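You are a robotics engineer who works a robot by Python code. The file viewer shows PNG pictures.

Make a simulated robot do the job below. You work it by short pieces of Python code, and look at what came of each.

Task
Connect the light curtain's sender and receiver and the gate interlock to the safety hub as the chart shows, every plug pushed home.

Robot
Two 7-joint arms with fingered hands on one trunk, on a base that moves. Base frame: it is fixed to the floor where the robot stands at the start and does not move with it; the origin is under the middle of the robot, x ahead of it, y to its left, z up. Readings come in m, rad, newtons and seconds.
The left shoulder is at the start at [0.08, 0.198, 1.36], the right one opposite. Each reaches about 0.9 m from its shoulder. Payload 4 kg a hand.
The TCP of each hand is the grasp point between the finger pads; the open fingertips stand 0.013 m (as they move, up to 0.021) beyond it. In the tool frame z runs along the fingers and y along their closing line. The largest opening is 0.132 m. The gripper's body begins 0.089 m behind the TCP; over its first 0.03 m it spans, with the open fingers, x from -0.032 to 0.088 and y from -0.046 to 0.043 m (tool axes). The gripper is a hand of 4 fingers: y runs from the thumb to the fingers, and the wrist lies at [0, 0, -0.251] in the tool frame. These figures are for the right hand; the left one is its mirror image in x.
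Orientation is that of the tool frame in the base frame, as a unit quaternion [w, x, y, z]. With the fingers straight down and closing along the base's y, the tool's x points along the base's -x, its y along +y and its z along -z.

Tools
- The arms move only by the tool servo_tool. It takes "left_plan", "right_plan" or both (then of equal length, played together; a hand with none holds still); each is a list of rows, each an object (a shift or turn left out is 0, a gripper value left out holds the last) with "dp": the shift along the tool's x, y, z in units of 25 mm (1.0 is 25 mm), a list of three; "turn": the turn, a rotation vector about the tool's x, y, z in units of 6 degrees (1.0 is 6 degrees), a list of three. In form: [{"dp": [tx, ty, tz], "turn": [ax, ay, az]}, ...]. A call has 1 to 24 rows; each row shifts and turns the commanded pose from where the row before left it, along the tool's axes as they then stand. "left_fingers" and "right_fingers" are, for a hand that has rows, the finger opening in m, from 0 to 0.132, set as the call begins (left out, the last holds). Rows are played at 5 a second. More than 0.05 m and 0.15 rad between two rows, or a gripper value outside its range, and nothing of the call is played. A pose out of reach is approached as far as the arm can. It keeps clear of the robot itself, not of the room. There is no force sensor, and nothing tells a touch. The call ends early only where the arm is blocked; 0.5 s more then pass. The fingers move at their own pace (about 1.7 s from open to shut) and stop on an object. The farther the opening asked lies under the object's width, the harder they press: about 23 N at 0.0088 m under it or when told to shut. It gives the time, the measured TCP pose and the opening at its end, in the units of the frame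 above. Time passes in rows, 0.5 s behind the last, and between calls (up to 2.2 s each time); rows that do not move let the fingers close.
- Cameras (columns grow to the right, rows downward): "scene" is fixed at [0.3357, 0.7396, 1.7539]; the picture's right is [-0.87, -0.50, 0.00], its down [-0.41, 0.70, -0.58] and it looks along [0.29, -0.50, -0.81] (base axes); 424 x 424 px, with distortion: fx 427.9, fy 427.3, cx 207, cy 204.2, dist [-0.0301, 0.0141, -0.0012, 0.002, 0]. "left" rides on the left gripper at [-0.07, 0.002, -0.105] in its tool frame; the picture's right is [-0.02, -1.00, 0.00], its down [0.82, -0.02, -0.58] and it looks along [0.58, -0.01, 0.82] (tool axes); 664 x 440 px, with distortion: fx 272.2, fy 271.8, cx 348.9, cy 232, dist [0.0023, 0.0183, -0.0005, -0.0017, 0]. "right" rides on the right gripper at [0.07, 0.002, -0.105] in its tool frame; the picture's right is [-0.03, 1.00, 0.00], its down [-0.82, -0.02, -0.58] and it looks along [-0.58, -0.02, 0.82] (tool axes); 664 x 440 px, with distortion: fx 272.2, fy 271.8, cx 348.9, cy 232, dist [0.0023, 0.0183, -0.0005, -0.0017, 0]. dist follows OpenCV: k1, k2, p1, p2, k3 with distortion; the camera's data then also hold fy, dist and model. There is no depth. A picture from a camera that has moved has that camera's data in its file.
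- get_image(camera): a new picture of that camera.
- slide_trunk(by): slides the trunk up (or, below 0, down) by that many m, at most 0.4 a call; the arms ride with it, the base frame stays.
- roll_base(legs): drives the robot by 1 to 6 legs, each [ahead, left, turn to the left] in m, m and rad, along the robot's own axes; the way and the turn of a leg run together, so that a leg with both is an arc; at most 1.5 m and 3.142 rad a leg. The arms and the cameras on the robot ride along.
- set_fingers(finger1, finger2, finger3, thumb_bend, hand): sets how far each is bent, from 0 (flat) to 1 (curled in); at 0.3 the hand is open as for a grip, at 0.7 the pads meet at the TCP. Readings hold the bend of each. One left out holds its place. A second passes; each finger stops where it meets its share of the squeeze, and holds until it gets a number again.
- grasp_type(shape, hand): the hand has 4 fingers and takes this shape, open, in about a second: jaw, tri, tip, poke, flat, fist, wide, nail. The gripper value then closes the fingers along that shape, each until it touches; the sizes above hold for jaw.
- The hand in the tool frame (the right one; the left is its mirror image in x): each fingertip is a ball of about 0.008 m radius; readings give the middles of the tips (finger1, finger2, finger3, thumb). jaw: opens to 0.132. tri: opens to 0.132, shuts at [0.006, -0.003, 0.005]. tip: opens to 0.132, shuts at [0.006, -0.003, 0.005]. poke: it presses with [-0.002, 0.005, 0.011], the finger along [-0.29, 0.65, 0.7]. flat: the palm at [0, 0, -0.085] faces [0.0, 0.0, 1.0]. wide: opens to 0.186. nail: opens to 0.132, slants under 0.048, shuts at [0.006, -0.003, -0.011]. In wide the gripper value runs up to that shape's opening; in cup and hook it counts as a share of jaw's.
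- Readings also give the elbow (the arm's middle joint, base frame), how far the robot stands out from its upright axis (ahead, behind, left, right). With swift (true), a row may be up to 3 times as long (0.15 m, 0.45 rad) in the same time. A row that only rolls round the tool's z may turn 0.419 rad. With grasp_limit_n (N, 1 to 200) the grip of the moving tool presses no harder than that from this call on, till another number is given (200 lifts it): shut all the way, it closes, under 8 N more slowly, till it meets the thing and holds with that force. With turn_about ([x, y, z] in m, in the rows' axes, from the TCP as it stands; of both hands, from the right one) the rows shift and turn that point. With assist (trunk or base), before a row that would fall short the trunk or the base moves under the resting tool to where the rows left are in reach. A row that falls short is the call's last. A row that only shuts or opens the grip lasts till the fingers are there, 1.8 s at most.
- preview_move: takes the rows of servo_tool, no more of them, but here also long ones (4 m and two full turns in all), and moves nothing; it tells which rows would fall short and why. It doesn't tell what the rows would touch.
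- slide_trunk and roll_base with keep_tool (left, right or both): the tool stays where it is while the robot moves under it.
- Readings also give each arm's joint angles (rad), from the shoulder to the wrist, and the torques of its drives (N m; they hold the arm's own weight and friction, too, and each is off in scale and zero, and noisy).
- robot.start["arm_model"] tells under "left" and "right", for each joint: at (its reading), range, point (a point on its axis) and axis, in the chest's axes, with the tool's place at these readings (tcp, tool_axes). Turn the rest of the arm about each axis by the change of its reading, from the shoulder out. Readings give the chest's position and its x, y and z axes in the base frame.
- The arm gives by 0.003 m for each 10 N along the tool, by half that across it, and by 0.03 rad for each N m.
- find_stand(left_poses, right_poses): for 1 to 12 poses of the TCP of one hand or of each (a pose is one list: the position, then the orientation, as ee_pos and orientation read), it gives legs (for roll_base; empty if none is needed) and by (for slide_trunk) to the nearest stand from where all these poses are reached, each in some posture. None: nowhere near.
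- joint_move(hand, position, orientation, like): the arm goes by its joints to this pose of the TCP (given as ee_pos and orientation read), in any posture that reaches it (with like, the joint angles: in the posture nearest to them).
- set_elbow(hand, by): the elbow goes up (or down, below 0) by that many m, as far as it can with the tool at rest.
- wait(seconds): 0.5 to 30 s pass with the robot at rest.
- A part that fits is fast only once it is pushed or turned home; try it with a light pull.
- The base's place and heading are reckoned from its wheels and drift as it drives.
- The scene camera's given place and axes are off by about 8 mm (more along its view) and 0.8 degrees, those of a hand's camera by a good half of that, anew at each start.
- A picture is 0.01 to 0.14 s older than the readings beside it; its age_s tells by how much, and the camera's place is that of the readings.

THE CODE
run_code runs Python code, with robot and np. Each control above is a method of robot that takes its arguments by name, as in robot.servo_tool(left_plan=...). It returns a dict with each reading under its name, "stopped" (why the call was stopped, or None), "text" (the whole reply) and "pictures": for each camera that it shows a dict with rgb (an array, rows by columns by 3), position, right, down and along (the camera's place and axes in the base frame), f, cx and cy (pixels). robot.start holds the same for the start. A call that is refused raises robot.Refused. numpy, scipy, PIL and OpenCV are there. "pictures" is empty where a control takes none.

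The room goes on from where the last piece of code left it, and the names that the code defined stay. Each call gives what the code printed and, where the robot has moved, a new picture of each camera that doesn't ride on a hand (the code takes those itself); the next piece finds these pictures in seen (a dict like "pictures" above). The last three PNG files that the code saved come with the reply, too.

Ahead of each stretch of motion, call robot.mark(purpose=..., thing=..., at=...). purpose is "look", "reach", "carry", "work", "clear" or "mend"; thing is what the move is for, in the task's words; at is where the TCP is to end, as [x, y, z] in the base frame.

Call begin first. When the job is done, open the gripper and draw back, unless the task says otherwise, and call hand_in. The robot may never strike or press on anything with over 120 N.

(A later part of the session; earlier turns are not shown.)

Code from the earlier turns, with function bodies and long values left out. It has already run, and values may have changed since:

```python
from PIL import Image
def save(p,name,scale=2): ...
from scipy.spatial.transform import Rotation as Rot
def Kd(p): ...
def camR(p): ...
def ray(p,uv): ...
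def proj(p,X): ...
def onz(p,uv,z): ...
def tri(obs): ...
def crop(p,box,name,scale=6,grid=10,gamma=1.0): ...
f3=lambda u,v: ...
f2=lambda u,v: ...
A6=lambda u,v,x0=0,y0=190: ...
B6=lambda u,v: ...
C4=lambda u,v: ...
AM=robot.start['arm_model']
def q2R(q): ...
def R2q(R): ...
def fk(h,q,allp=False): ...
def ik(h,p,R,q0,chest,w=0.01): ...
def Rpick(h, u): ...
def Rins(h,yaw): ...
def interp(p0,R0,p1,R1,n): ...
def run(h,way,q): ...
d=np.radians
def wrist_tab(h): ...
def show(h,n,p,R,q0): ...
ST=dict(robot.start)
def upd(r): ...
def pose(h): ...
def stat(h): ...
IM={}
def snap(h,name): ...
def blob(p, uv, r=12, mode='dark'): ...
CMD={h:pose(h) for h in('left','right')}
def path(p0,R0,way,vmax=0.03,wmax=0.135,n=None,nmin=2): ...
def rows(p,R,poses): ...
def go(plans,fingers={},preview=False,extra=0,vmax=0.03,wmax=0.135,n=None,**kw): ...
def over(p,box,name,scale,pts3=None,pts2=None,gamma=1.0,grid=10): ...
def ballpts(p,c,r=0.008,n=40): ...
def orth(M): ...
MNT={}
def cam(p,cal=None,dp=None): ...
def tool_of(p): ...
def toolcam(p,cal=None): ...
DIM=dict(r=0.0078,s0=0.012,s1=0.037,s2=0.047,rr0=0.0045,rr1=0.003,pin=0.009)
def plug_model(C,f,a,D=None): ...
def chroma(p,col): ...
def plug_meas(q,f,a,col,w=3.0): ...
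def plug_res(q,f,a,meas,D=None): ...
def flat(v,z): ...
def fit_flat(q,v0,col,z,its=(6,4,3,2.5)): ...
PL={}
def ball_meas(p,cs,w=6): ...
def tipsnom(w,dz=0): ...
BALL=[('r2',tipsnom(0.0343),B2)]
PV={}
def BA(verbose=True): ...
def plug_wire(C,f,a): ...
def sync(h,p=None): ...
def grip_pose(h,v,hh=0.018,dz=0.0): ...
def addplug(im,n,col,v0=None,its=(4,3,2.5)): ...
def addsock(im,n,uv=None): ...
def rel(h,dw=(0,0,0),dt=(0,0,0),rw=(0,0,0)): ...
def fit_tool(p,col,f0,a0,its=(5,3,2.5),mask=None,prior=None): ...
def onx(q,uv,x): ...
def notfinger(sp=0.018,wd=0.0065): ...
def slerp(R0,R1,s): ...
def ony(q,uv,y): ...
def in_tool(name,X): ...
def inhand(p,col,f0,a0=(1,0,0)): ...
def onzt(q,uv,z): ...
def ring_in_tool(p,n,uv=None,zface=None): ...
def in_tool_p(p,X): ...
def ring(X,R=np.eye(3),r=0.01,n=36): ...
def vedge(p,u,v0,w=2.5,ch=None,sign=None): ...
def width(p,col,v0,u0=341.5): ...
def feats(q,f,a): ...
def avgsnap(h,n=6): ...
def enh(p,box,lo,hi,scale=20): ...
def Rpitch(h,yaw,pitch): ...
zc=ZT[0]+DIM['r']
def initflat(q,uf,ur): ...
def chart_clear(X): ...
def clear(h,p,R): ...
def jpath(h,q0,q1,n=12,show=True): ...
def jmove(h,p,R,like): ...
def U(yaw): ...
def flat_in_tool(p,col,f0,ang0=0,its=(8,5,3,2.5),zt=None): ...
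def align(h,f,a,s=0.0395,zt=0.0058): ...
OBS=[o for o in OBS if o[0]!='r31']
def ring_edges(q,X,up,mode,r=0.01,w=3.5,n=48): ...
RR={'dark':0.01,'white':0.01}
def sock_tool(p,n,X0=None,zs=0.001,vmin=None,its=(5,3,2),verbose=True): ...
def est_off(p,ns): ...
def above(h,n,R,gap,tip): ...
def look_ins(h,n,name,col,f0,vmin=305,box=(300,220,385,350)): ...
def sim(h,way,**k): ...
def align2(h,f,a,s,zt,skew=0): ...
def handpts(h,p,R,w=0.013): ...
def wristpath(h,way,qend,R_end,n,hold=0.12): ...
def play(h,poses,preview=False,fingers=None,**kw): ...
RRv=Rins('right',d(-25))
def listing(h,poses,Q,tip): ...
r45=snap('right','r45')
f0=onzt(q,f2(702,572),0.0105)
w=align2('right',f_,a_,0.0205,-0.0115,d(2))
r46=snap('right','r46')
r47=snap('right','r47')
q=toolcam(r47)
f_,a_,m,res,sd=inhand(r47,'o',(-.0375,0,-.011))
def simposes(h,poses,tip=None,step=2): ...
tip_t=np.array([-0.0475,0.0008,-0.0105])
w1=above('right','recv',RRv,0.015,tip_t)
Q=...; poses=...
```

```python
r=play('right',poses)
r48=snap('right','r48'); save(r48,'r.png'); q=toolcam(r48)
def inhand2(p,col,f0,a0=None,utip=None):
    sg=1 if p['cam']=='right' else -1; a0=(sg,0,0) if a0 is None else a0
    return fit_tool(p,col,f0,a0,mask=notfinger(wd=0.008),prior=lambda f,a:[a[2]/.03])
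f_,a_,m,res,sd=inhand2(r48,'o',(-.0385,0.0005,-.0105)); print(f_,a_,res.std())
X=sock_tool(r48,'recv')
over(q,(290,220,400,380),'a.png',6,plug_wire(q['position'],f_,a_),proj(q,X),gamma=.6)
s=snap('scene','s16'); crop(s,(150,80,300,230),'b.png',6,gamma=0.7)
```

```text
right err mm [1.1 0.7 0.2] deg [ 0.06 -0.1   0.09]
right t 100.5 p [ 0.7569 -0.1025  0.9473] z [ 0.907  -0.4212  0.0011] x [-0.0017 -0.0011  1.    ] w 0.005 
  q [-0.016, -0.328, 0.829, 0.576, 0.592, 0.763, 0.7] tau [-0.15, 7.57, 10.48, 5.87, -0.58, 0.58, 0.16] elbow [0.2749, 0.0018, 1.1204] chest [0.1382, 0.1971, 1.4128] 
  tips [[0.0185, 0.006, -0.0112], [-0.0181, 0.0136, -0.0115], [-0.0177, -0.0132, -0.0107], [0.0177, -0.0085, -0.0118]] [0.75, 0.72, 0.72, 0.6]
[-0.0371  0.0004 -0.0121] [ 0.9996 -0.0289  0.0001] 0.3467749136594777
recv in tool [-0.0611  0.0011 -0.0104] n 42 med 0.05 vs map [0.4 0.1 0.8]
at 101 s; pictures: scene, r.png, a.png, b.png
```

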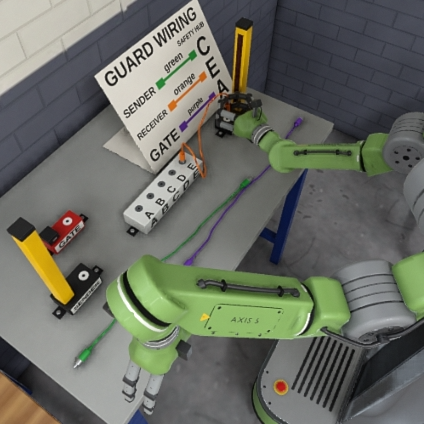

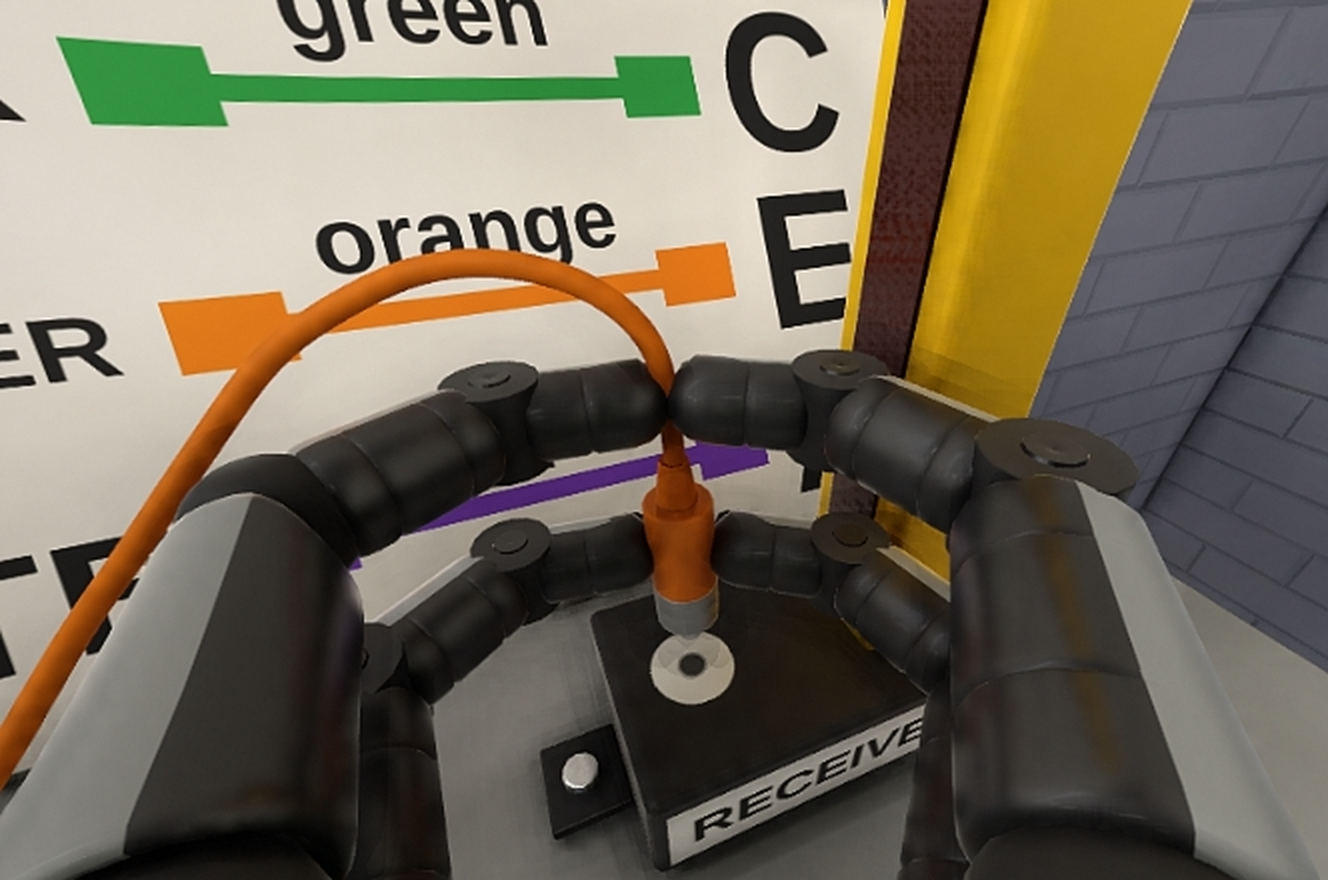

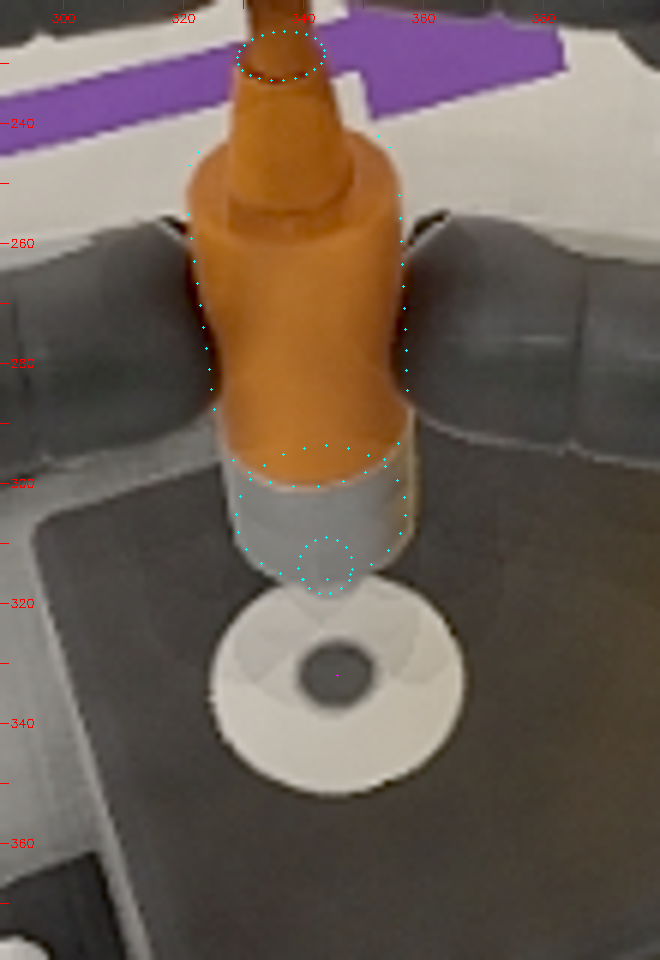

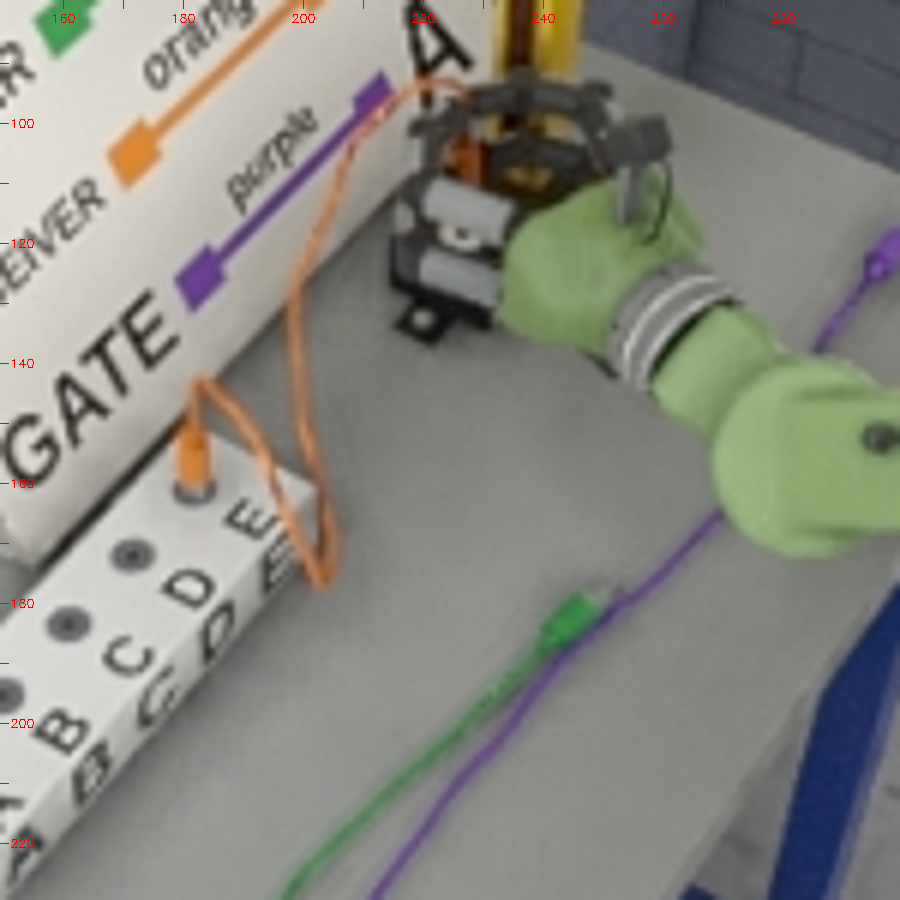

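```python
import inspect
stat('right') if len(inspect.signature(stat).parameters)>0 else stat()
```

```text
right t 100.5 p [ 0.7569 -0.1025  0.9473] z [ 0.907  -0.4212  0.0011] x [-0.0017 -0.0011  1.    ] w 0.005 
  q [-0.016, -0.328, 0.829, 0.576, 0.592, 0.763, 0.7] tau [-0.15, 7.57, 10.48, 5.87, -0.58, 0.58, 0.16] elbow [0.2749, 0.0018, 1.1204] chest [0.1382, 0.1971, 1.4128] 
  tips [[0.0185, 0.006, -0.0112], [-0.0181, 0.0136, -0.0115], [-0.0177, -0.0132, -0.0107], [0.0177, -0.0085, -0.0118]] [0.75, 0.72, 0.72, 0.6]
at 101 s; pictures: none, as the robot has not moved
```

```python
import time
tg=rel('right',dt=(-0.012,0.0004,0.0005))
robot.mark(purpose='carry',thing="orange lead's plug to the receiver",at=[float(x) for x in tg[0]])
go({'right':[tg]},n=3,grasp_limit_n=200)
p=snap('right','r49'); q=toolcam(p)
f,a,m,res,sd=inhand(p,'o',(-0.038,0.0005,-0.011)); print(f,a,res.std())
f2_,a2_,m,res,sd=inhand2(p,'o',(-0.038,0.0005,-0.011)); print(f2_,a2_,res.std())
X=sock_tool(p,'recv',vmin=305)
over(q,(290,210,400,360),'a.png',7,None,np.vstack([proj(q,X),proj(q,f-a*0.009)]),gamma=.7); save(p,'b.png')
```

```text
right err mm [-0.3  0.6 -2.2] deg [ 0.06 -0.1  -0.07]
right t 101.7 p [ 0.7558 -0.1032  0.9329] z [ 0.9058 -0.4237  0.0011] x [-0.0017 -0.0011  1.    ] w 0.002 
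  q [-0.014, -0.274, 0.766, 0.55, 0.552, 0.792, 0.731] tau [-0.41, 7.8, 10.64, 5.79, -0.31, 0.67, 0.0] elbow [0.2789, -0.0011, 1.1182] chest [0.1384, 0.1971, 1.4128] 
  tips [[0.0183, 0.0039, -0.0117], [-0.0174, 0.012, -0.0127], [-0.0175, -0.0123, -0.0124], [0.0188, -0.0062, -0.0132]] [0.77, 0.73, 0.73, 0.87]
[-0.0381  0.0002 -0.0118] [ 0.9989 -0.0243 -0.0408] 0.10375675647638703
[-0.0384  0.0002 -0.0117] [ 0.9993 -0.0231 -0.0308] 0.11281964179098947
recv in tool [-0.0488  0.0005 -0.0108] n 36 med 0.06 vs map [ 1.5 -0.4 -1. ]
at 102 s; pictures: scene, a.png, b.png
```

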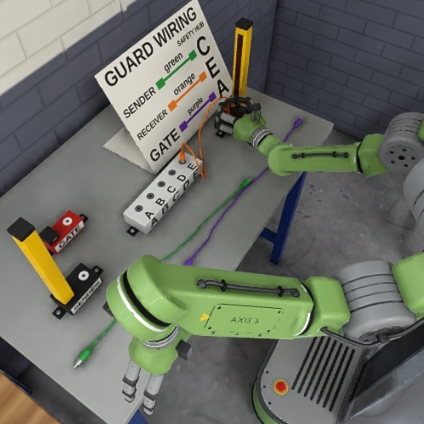

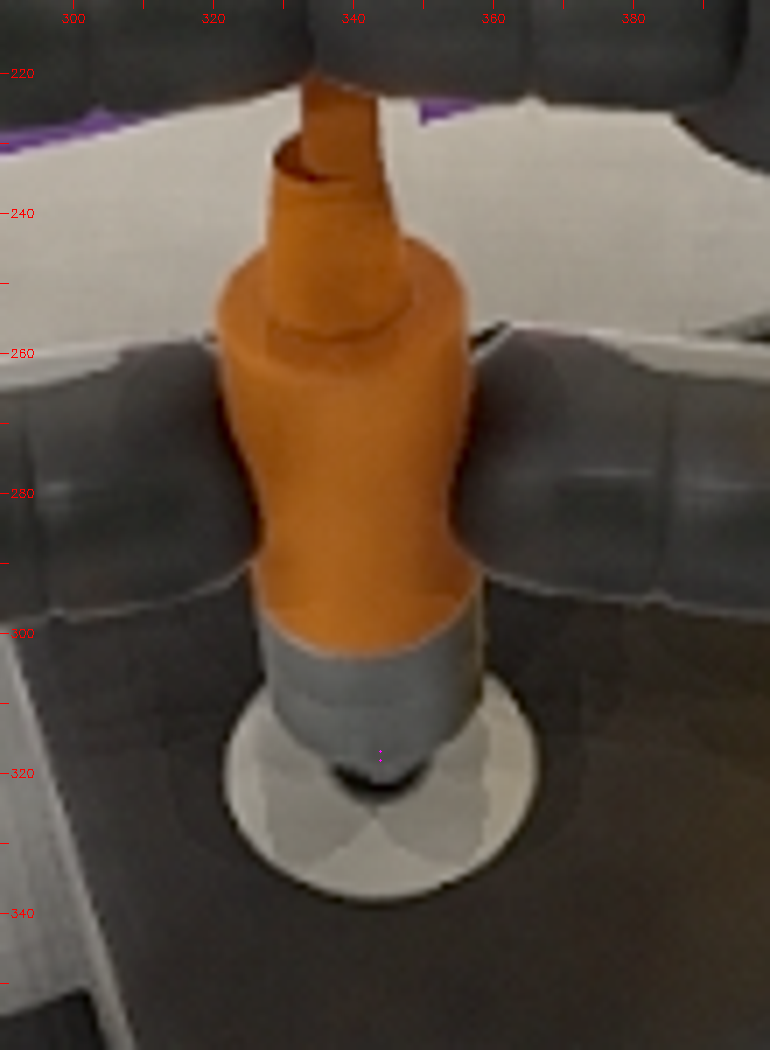

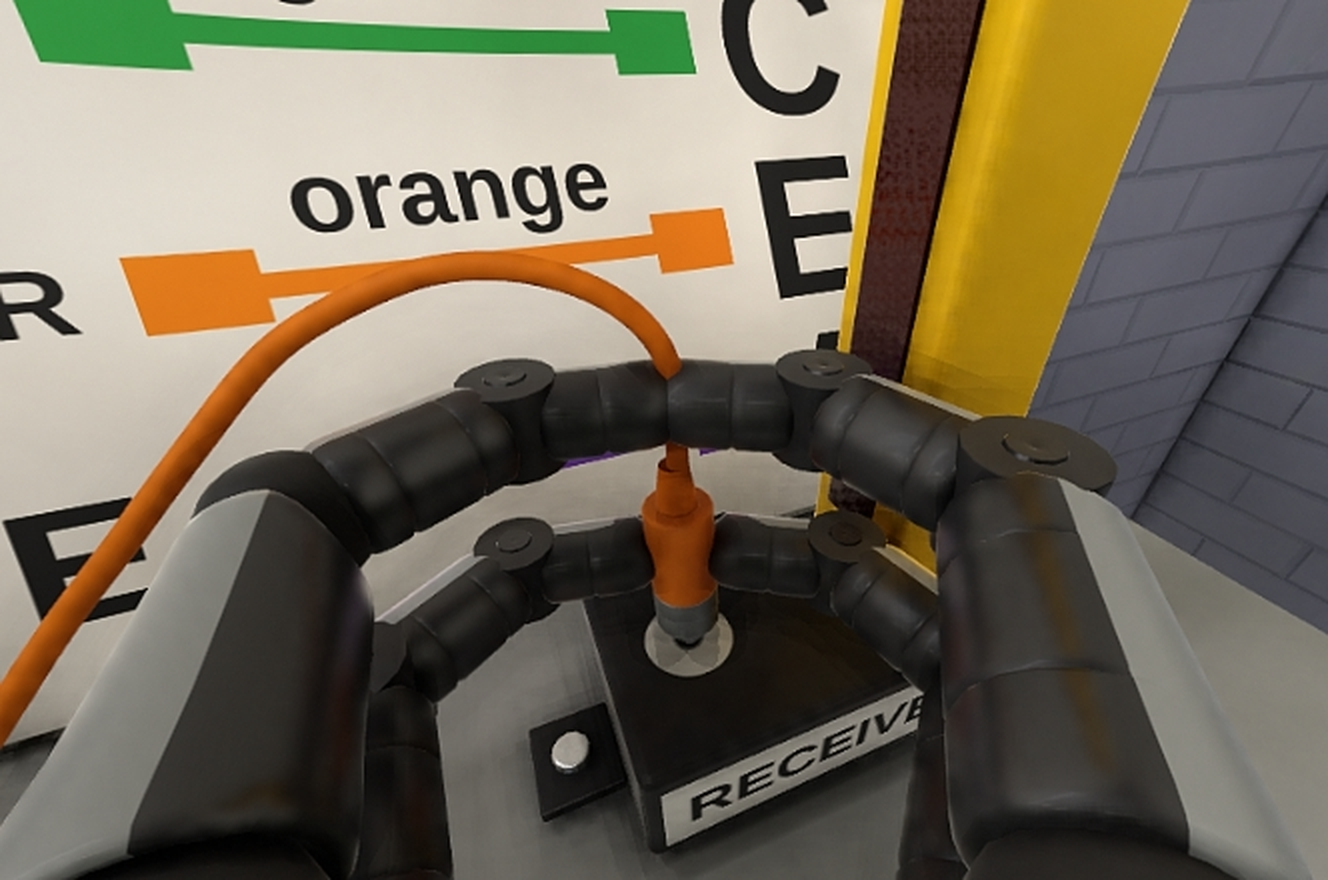

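```python
tg=rel('right',dt=(-0.020,0.0,0.0004))
robot.mark(purpose='work',thing="push the orange plug home in the receiver",at=[float(x) for x in tg[0]])
tau0=np.array(ST['right_joint torques']) if 'right_joint torques' in ST else None
go({'right':[tg]},n=7)
f,a,X=look_ins('right','recv','r50','o',(-0.037,0.0003,-0.0115),vmin=290)
print([k for k in ST.keys()])
```

```text
right err mm [ 2.5 -0.1  7. ] deg [-0.09 -0.4   0.01]
right t 103.5 p [ 0.7589 -0.1041  0.9221] z [ 0.9064 -0.4224  0.0069] x [-0.0069  0.0015  1.    ] w 0.002 
  q [-0.014, -0.197, 0.682, 0.513, 0.501, 0.833, 0.768] tau [-1.3, 3.15, 3.3, -0.27, 0.56, -1.91, 0.17] elbow [0.2985, -0.0001, 1.1185] chest [0.1357, 0.1978, 1.4115] 
  tips [[0.0183, 0.0039, -0.0117], [-0.0174, 0.012, -0.0127], [-0.0173, -0.0119, -0.0129], [0.0188, -0.0062, -0.0132]] [0.77, 0.73, 0.74, 0.87]
recv in tool [-0.0385  0.0015 -0.012 ] n 36 med 0.10 vs map [ 1.2 -0.3 -0.9]
face [-0.0363 -0.0009 -0.0121] axis [ 0.9962  0.0369 -0.0792] rms 0.37 collar above socket mm 2.1
['stopped', 'text', 't', 'left_ee_pos', 'left_orientation', 'left_width', 'left_shape', 'left_bend', 'left_fingertips', 'left_joint angles', 'left_joint torques', 'left_elbow', 'right_ee_pos', 'right_orientation', 'right_width', 'right_shape', 'right_bend', 'right_fingertips', 'right_joint angles', 'right_joint torques', 'right_elbow', 'trunk travel left (down, up)', 'robot x, y, heading', 'stands out', 'chest position', 'chest axes', 'pictures', 'arm_model', "right joints allow a turn about the tool's z of", 'stopped in row 8 (right hand)', 'stopped in row 5 (right hand)']
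at 103 s; pictures: scene, a.png
```

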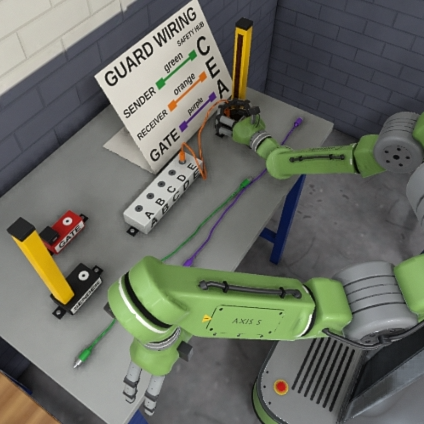

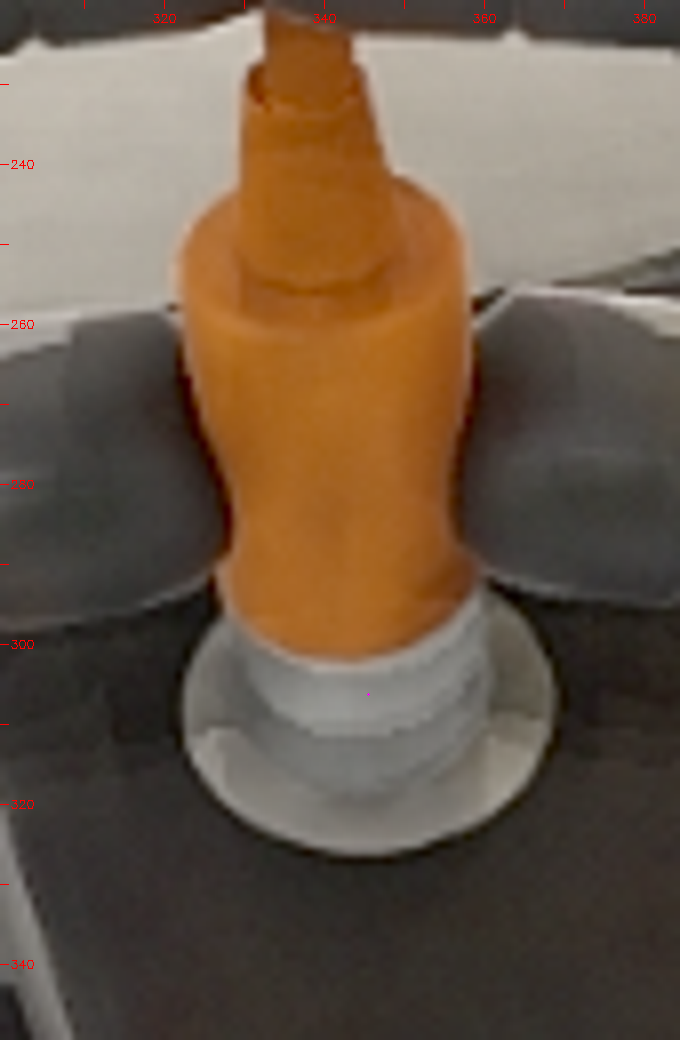

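```python
p=IM['r50']; f,a,m,res,sd=inhand2(p,'o',(-0.038,0.0012,-0.0115)); print(f,a,res.std())
tg=rel('right',dt=(-0.0045,0.0,0.0))
go({'right':[tg]},n=3)
p=snap('right','r51'); q=toolcam(p); f,a,m,res,sd=inhand2(p,'o',(-0.038,0.0012,-0.0115)); print(f,a,res.std()); X=sock_tool(p,'recv',vmin=290)
over(q,(300,220,385,350),'a.png',8,None,proj(q,X),gamma=.6)
```

```text
[-0.0367  0.0012 -0.0125] [ 0.9985 -0.0328 -0.0431] 0.13862167792214372
right err mm [ 2.7 -0.1 11. ] deg [-0.06 -0.65 -0.08]
right t 104.3 p [ 0.7591 -0.1041  0.9216] z [ 0.9056 -0.4239  0.0107] x [-0.0114  0.0011  0.9999] w 0.002 
  q [-0.014, -0.185, 0.668, 0.51, 0.494, 0.841, 0.775] tau [-2.36, -0.97, -0.62, -3.42, 1.03, -3.39, 0.18] elbow [0.296, -0.0008, 1.113] chest [0.1345, 0.1987, 1.4118] 
  tips [[0.0183, 0.0039, -0.0117], [-0.0182, 0.0139, -0.0117], [-0.0183, -0.0114, -0.0136], [0.0188, -0.0062, -0.0132]] [0.77, 0.73, 0.74, 0.87]
[-0.0364  0.0007 -0.0124] [ 0.9987 -0.0115 -0.0489] 0.16294983837356947
recv in tool [-0.0382  0.0016 -0.012 ] n 36 med 0.07 vs map [ 1.7 -0.2  0.7]
at 104 s; pictures: scene, a.png
```

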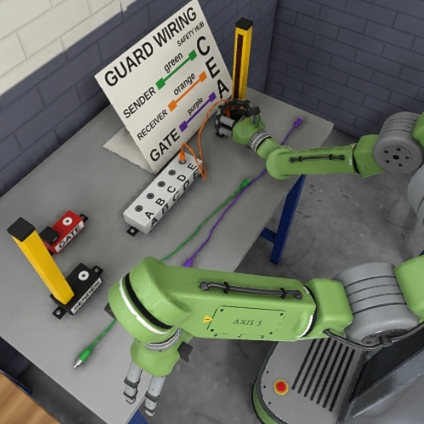

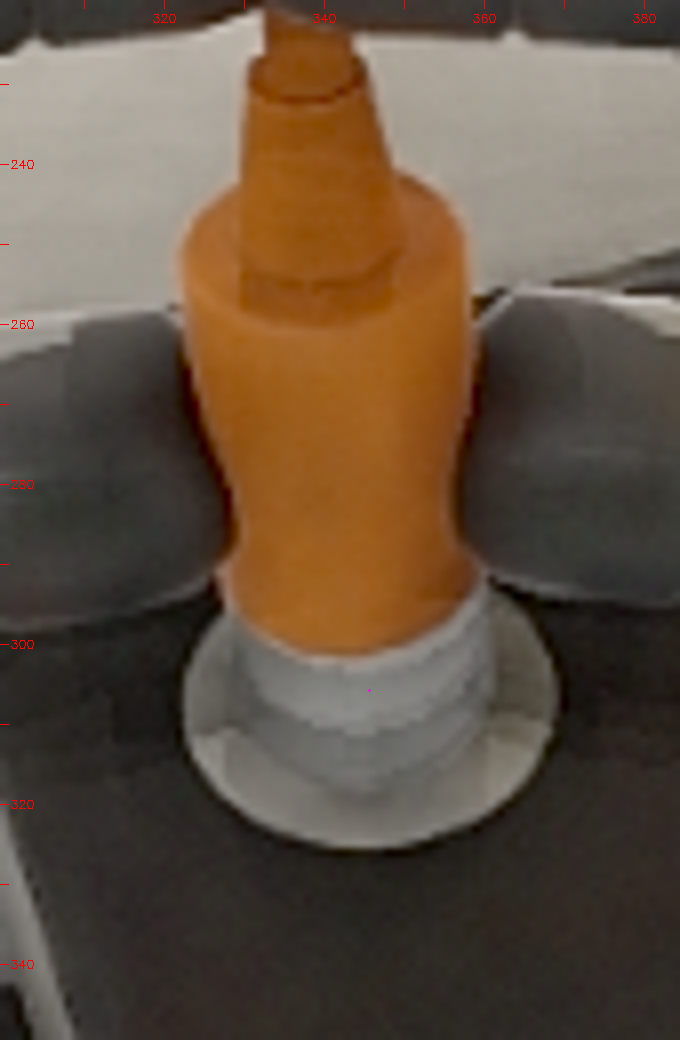

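```python
print(RR)
p=IM['r51']; q=toolcam(p); a0=np.array([1,-0.012,-0.012]); a0/=np.linalg.norm(a0)
def circ(c,a,r,n=40):
    e1=np.cross(a,[0,1,0]); e1/=np.linalg.norm(e1); e2=np.cross(a,e1); t=np.linspace(0,2*np.pi,n); return c+r*(np.outer(np.cos(t),e1)+np.outer(np.sin(t),e2))
P=np.vstack([circ(X,a0,DIM['r']*.93),circ(X+a0*DIM['s0'],a0,DIM['r']),circ(X+a0*DIM['s1'],a0,DIM['r']),circ(X,a0,RR['white'])])
pa=avgsnap('right',6); qa=toolcam(pa)
over(qa,(310,230,380,335),'a.png',10,P,None,gamma=.6)
for nm in IM:
    if nm[0]=='r' and IM[nm].get('R') is not None and abs(IM[nm]['R'][2,0]-1)<0.01: print(nm,IM[nm]['tcp'].round(4),end='; ')
```

```text
{'dark': 0.01004, 'white': 0.0111}
r8 [0.7614 0.1098 0.9754]; r9 [0.7559 0.0375 0.9719]; r10 [0.7608 0.1032 0.9454]; r11 [0.7593 0.11   0.9387]; r12 [0.7588 0.1089 0.9337]; r13 [0.7566 0.1101 0.9264]; r14 [0.7566 0.1101 0.9264]; r32 [0.7779 0.1144 0.9524]; r33 [0.7784 0.1135 0.9408]; r34 [0.7765 0.1145 0.9364]; r35 [0.7784 0.1133 0.9353]; r36 [0.7787 0.1138 0.9297]; r37 [0.7792 0.1139 0.9292]; r38 [0.7778 0.1147 0.9304]; r39 [0.7412 0.0777 0.951 ]; r48 [ 0.7569 -0.1025  0.9473]; r49 [ 0.7558 -0.1032  0.9329]; r50 [ 0.7589 -0.1041  0.9221]; r51 [ 0.7591 -0.1041  0.9216];
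at 104 s; pictures: a.png
```

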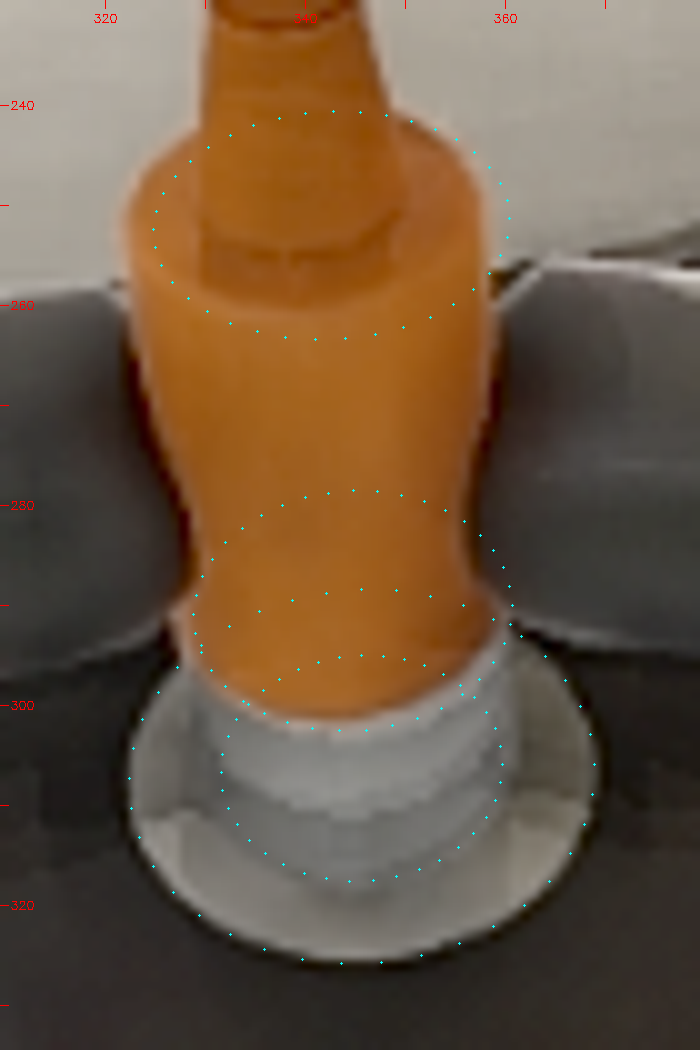

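```python
out=[]
for nm,n,vm in(('r35','E',305),('r37','E',305),('r38','E',305),('r49','recv',305),('r51','recv',290)):
    p=IM[nm]; q=toolcam(p); X=sock_tool(p,n,vmin=vm); f,a,m,res,sd=inhand2(p,'o',(-0.038,0.001,-0.0115)); print(nm,f,a,sd[:3])
    out.append(crop(p,(312,230,376,340),'t.png',5,10,.6))
Image.fromarray(np.hstack(out)).save('a.png')
```

```text
E in tool [-0.0447 -0.0003 -0.011 ] n 32 med 0.07 vs map [ 0.5 -0.5 -0.1]
r35 [-0.0351  0.0066 -0.0132] [ 0.9678 -0.2512 -0.0139] [0.0007 0.0005 0.0005]
E in tool [-0.0391 -0.0008 -0.0112] n 24 med 0.05 vs map [0.2 1.4 0.8]
r37 [-0.0379  0.0024 -0.0114] [ 0.9942 -0.1064 -0.0171] [0.0005 0.0002 0.0003]
E in tool [-0.0401 -0.0002 -0.0105] n 26 med 0.06 vs map [-1.4  0.7  0.2]
r38 [-0.035   0.0077 -0.013 ] [ 0.9582 -0.2859 -0.0103] [0.001  0.0007 0.0007]
recv in tool [-0.0488  0.0005 -0.0108] n 36 med 0.06 vs map [ 1.5 -0.4 -1. ]
r49 [-0.0367  0.0044 -0.013 ] [ 0.9859 -0.1674 -0.0083] [0.0005 0.0003 0.0004]
recv in tool [-0.0382  0.0016 -0.012 ] n 36 med 0.07 vs map [ 1.7 -0.2  0.7]
r51 [-0.0364  0.0002 -0.0123] [ 0.9988  0.0051 -0.0489] [0.0004 0.0002 0.0003]
at 104 s; pictures: t.png, a.png
```

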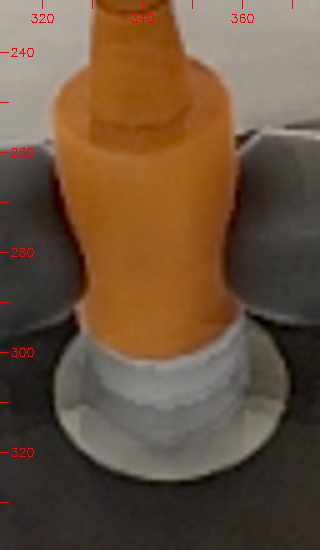

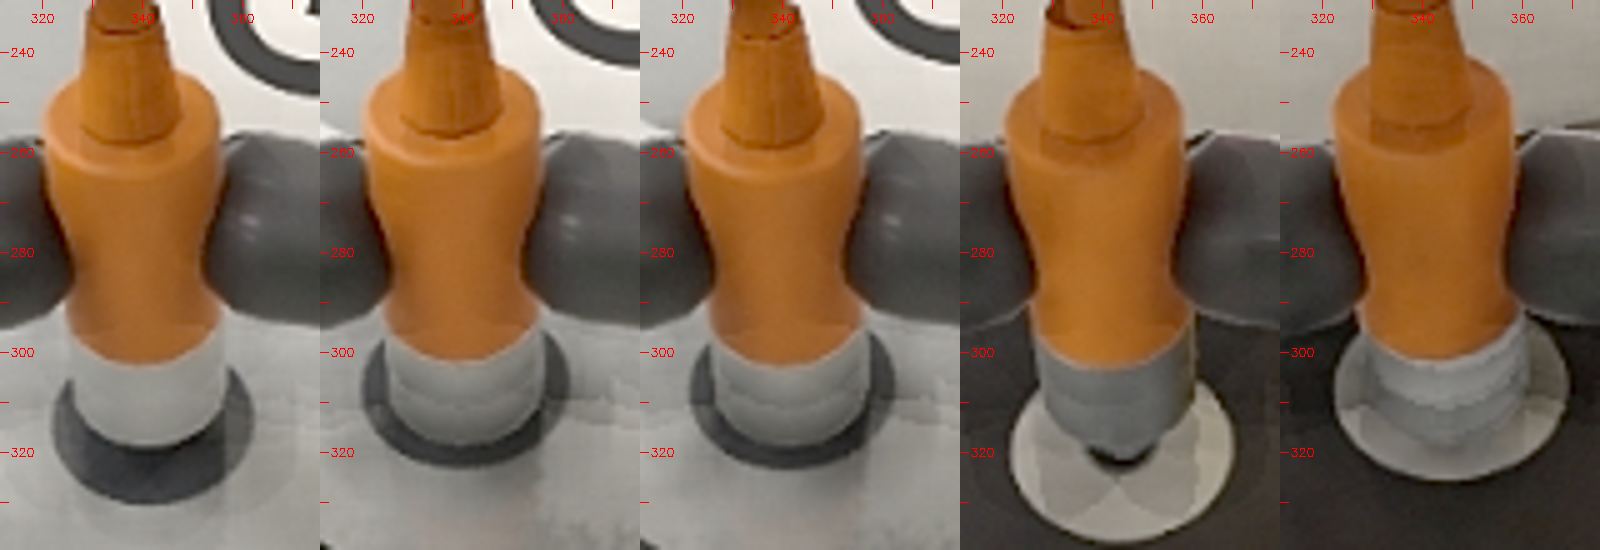

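```python
tg=rel('right',dt=(0.0165,0.0,0.0))
robot.mark(purpose='work',thing="light pull on the orange plug in the receiver",at=[float(x) for x in tg[0]])
go({'right':[tg]},n=5)
p=snap('right','r52'); q=toolcam(p); X=sock_tool(p,'recv',vmin=290)
out=[crop(IM[nm],(312,230,376,340),'a.png',6,10,.6) for nm in('r51','r52')]
Image.fromarray(np.hstack(out)).save('a.png')
```

```text
right err mm [ 1.2  1.1 -2.8] deg [0.05 0.24 0.01]
right t 105.5 p [ 0.7576 -0.1029  0.9243] z [ 0.9064 -0.4224 -0.0041] x [ 0.0041 -0.0009  1.    ] w 0.0021 
  q [-0.014, -0.243, 0.724, 0.538, 0.532, 0.806, 0.747] tau [-0.61, 10.89, 12.86, 8.17, -0.92, 1.6, 0.04] elbow [0.2861, 0.0021, 1.1169] chest [0.1405, 0.1965, 1.4106] 
  tips [[0.0183, 0.0039, -0.0117], [-0.0175, 0.0112, -0.012], [-0.0184, -0.0116, -0.0125], [0.0188, -0.0062, -0.0132]] [0.77, 0.73, 0.73, 0.87]
recv in tool [-0.0394  0.001  -0.011 ] n 36 med 0.08 vs map [ 1.6 -0.9  1.3]
at 105 s; pictures: scene, a.png
```

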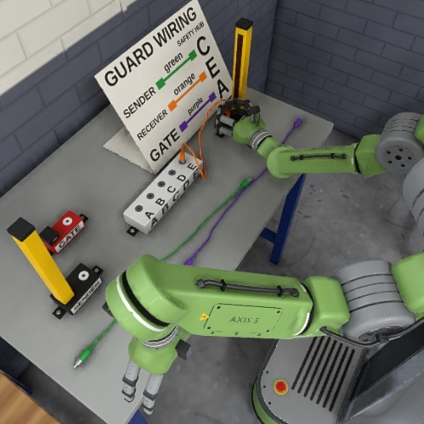

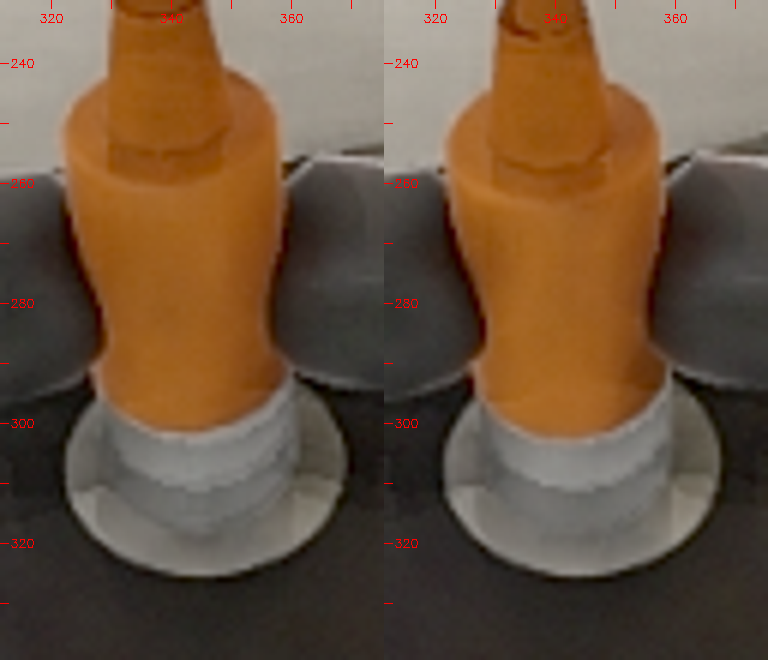

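```python
s=avgsnap('scene',10); IM['s17']=s
crop(s,(150,100,330,290),'a.png',6,10,.8)
crop(s,(0,190,220,400),'b.png',5,10,.8)
q=cam(s)
for nm,uv in dict(gR=(247,182),pR=(297,123),pL=(189,260),gL=(83,356)).items(): print(nm,onz(q,uv,zc).round(3))
```

```text
gR [0.594 0.062 0.858]
pR [ 0.567 -0.214  0.858]
pL [0.605 0.339 0.858]
gL [0.677 0.639 0.858]
at 105 s; pictures: a.png, b.png
```

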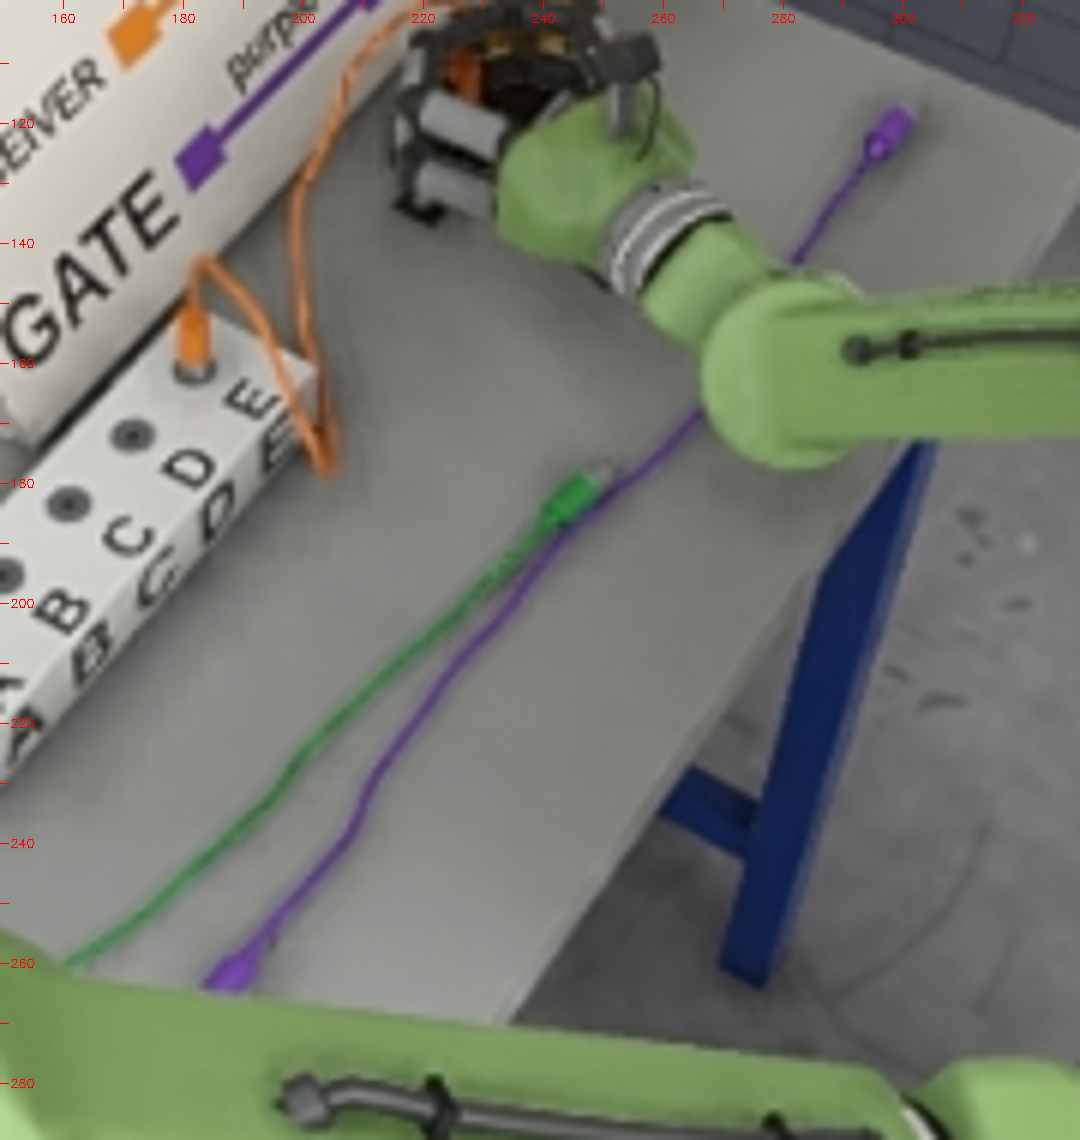

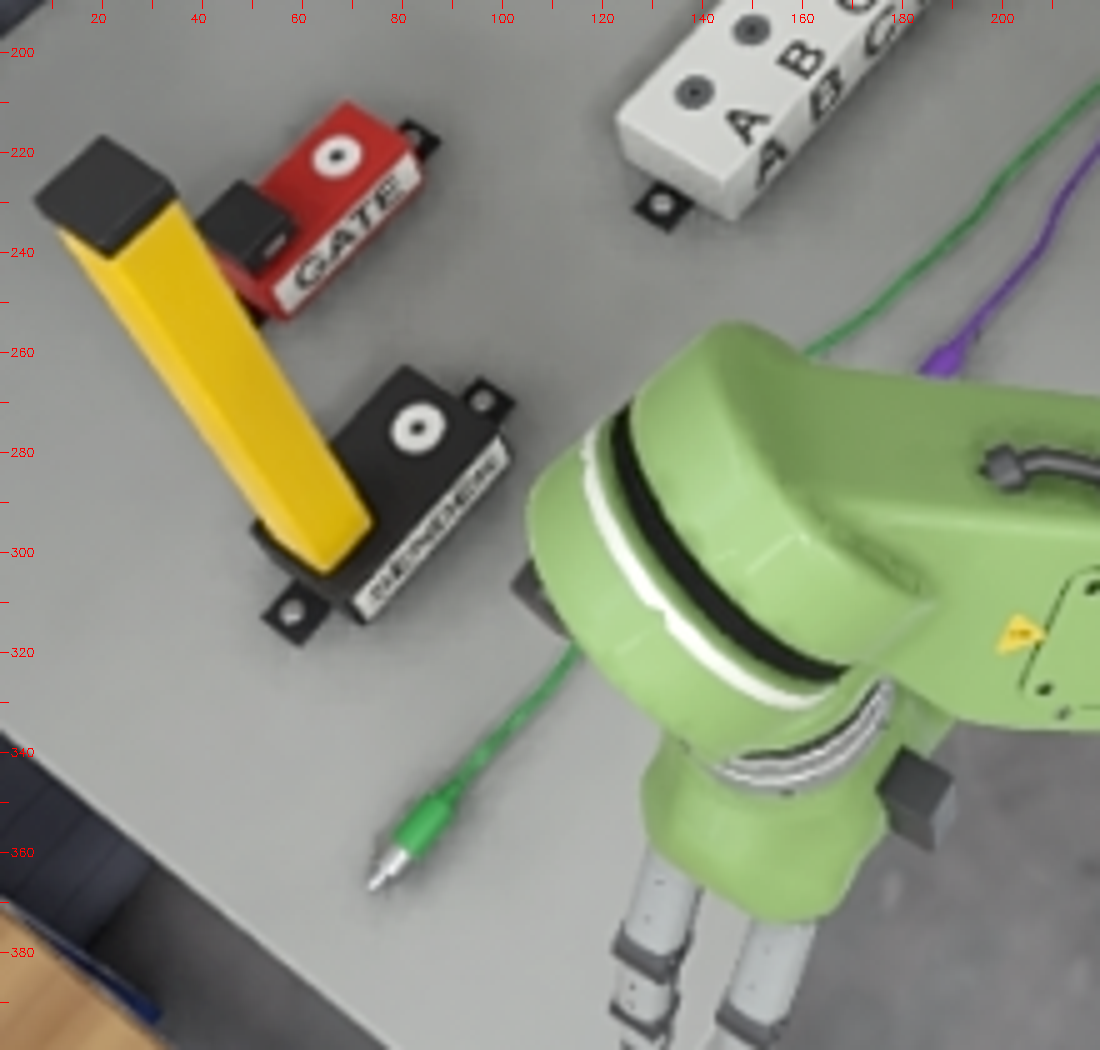

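```python
np.set_printoptions(precision=4,suppress=True,linewidth=200)
for h in('left','right'):
    print(h,np.array(AM[h]['range']).round(2).tolist()); stat(h)
print(ST['trunk travel left (down, up)'],ST['stands out'],ST['robot x, y, heading'])
print(PV); print([b[0] for b in BALL]); print(sorted({a for a,b,c in OBS}), list(PL.keys()))
q=cam(IM['s17'])
for nm,v0,col in(('pR',(0.565,-0.24,-1.62),'p'),('gR',(0.594,0.045,-1.65),'g'),('gL',PV['gL'],'g')):
    v,m,res=fit_flat(q,v0,col,zc,(3,2,1.5)); print(nm,v,m[2].sum(),res.std())
p=snap('left','l2'); save(p,'a.png')
```

```text
left [[-1.87, 1.87], [-1.15, 2.16], [-0.45, 1.66], [0.03, 2.57], [-2.86, 2.86], [-2.86, 2.86], [-3.0, 3.0]]
left t 105.5 p [0.4875 0.5937 1.0473] z [-0.002  0.    -1.   ] x [-1.     0.004  0.002] w 0.1318 
  q [0.649, -0.693, 1.553, 1.154, 1.152, -2.705, 2.075] tau [0.75, 8.35, 10.42, 4.42, 0.02, -0.04, -0.05] elbow [0.2515, 0.4193, 1.2017] chest [0.1405, 0.1965, 1.4106] 
  tips [[-0.0179, 0.0741, 0.005], [0.0176, 0.0737, 0.0051], [0.018, -0.0738, 0.0054], [-0.0176, -0.0746, 0.0051]] [0.3, 0.3, 0.3, 0.3]
right [[-1.87, 1.87], [-1.15, 2.16], [-0.45, 1.66], [0.03, 2.57], [-2.86, 2.86], [-2.86, 2.86], [-3.0, 3.0]]
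right t 105.5 p [ 0.7576 -0.1029  0.9243] z [ 0.9064 -0.4224 -0.0041] x [ 0.0041 -0.0009  1.    ] w 0.0021 
  q [-0.014, -0.243, 0.724, 0.538, 0.532, 0.806, 0.747] tau [-0.61, 10.89, 12.86, 8.17, -0.92, 1.6, 0.04] elbow [0.2861, 0.0021, 1.1169] chest [0.1405, 0.1965, 1.4106] 
  tips [[0.0183, 0.0039, -0.0117], [-0.0175, 0.0112, -0.012], [-0.0184, -0.0116, -0.0125], [0.0188, -0.0062, -0.0132]] [0.77, 0.73, 0.73, 0.87]
[-0.823, 0.017] [0.632, 0.275, 0.483, 0.341] [0.1379, 0.1991, -0.004]
{'gL': array([0.6766, 0.658 , 1.5037]), 'oL': array([0.7117, 0.4295, 1.5242]), 'pL': array([0.6052, 0.3733, 1.5092])}
['r2', 'r1']
['r0', 'r1', 'r10', 'r15', 'r18', 'r2', 'r20', 'r3', 'r30', 'r8', 's0'] [('r2', 'oL'), ('r2', 'pL'), ('r1', 'pL'), ('s0', 'oL'), ('s0', 'pL'), ('s0', 'gL'), ('r3', 'oL'), ('r3', 'pL')]
pR [ 0.5664 -0.2438 -1.6449] 31 0.11437434508656477
gR [ 0.5935  0.0465 -1.7757] 29 0.14112685003117115
gL [0.6782 0.6579 1.4961] 30 0.06889994140810354
at 105 s; pictures: a.png
```

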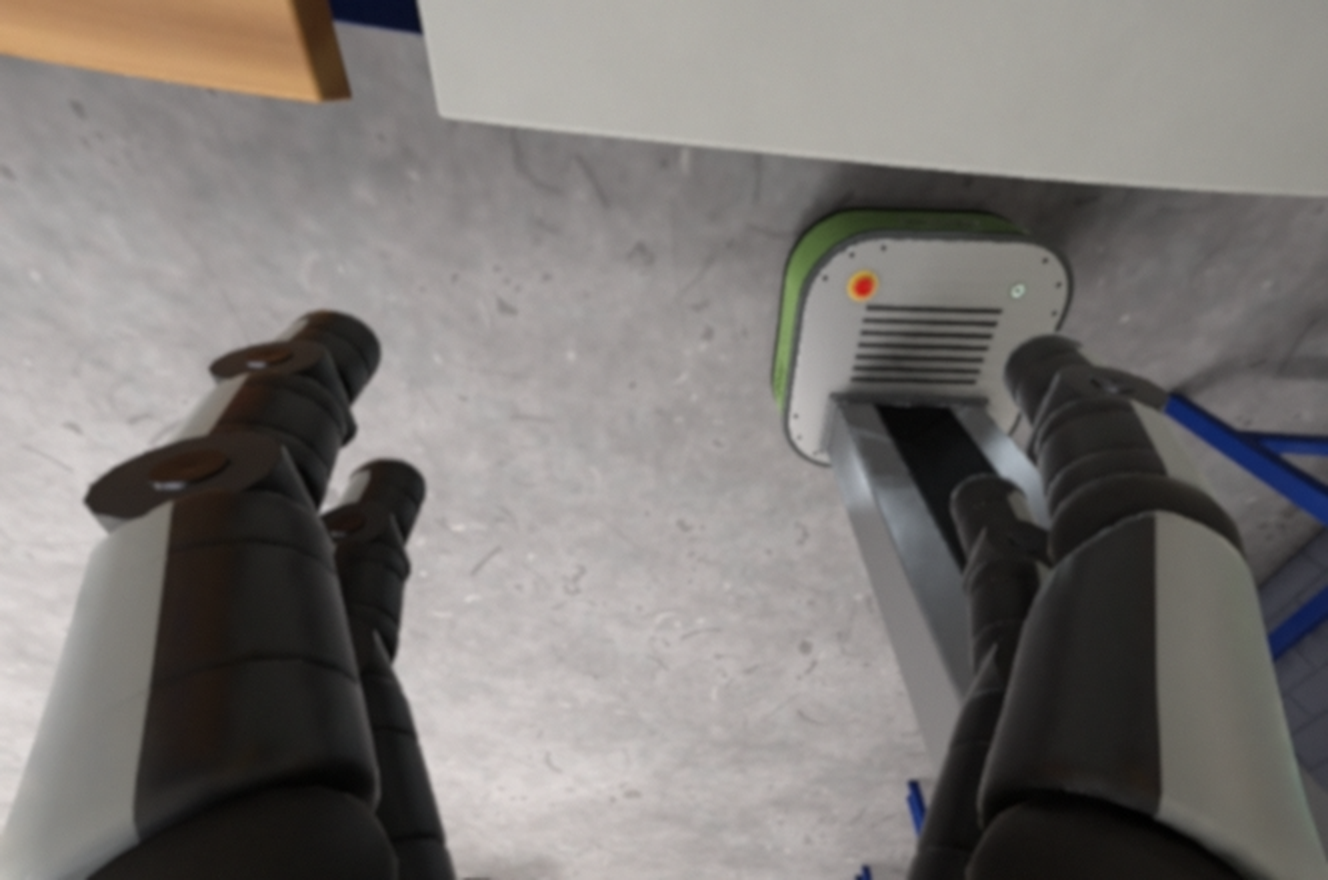

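```python
p=avgsnap('left',8); p['tcp'],p['R']=pose('left'); p['tips']=np.array(ST['left_fingertips']); IM['l2']=p
print(BALL[0][1]); print(MNT['left'])
q=toolcam(p); T=np.array([[-.018,.074,.005],[.018,.074,.005],[.018,-.074,.005],[-.018,-.074,.005]]); print(proj(q,T))
out=[]
for c in((170,175),(195,247),(492,255),(522,186)):
    out.append(over(q,(c[0]-30,c[1]-30,c[0]+30,c[1]+30),'a.png',6,np.vstack([ballpts(q,t,.008,40) for t in T])) or np.array(Image.open('a.png')))
Image.fromarray(np.hstack(out)).save('a.png')
```

```text
[[ 0.018   0.0251  0.005 ]
 [-0.018   0.0251  0.005 ]
 [-0.018  -0.0251  0.005 ]
 [ 0.018  -0.0251  0.005 ]]
(array([-0.07 ,  0.002, -0.105]), array([[-0.0239,  0.817 ,  0.5761],
       [-0.9997, -0.0203, -0.0127],
       [ 0.0013, -0.5763,  0.8173]]))
[[180.4021 180.511 ]
 [204.1233 245.7267]
 [491.1202 251.2597]
 [517.7478 188.295 ]]
at 105 s; pictures: a.png
```

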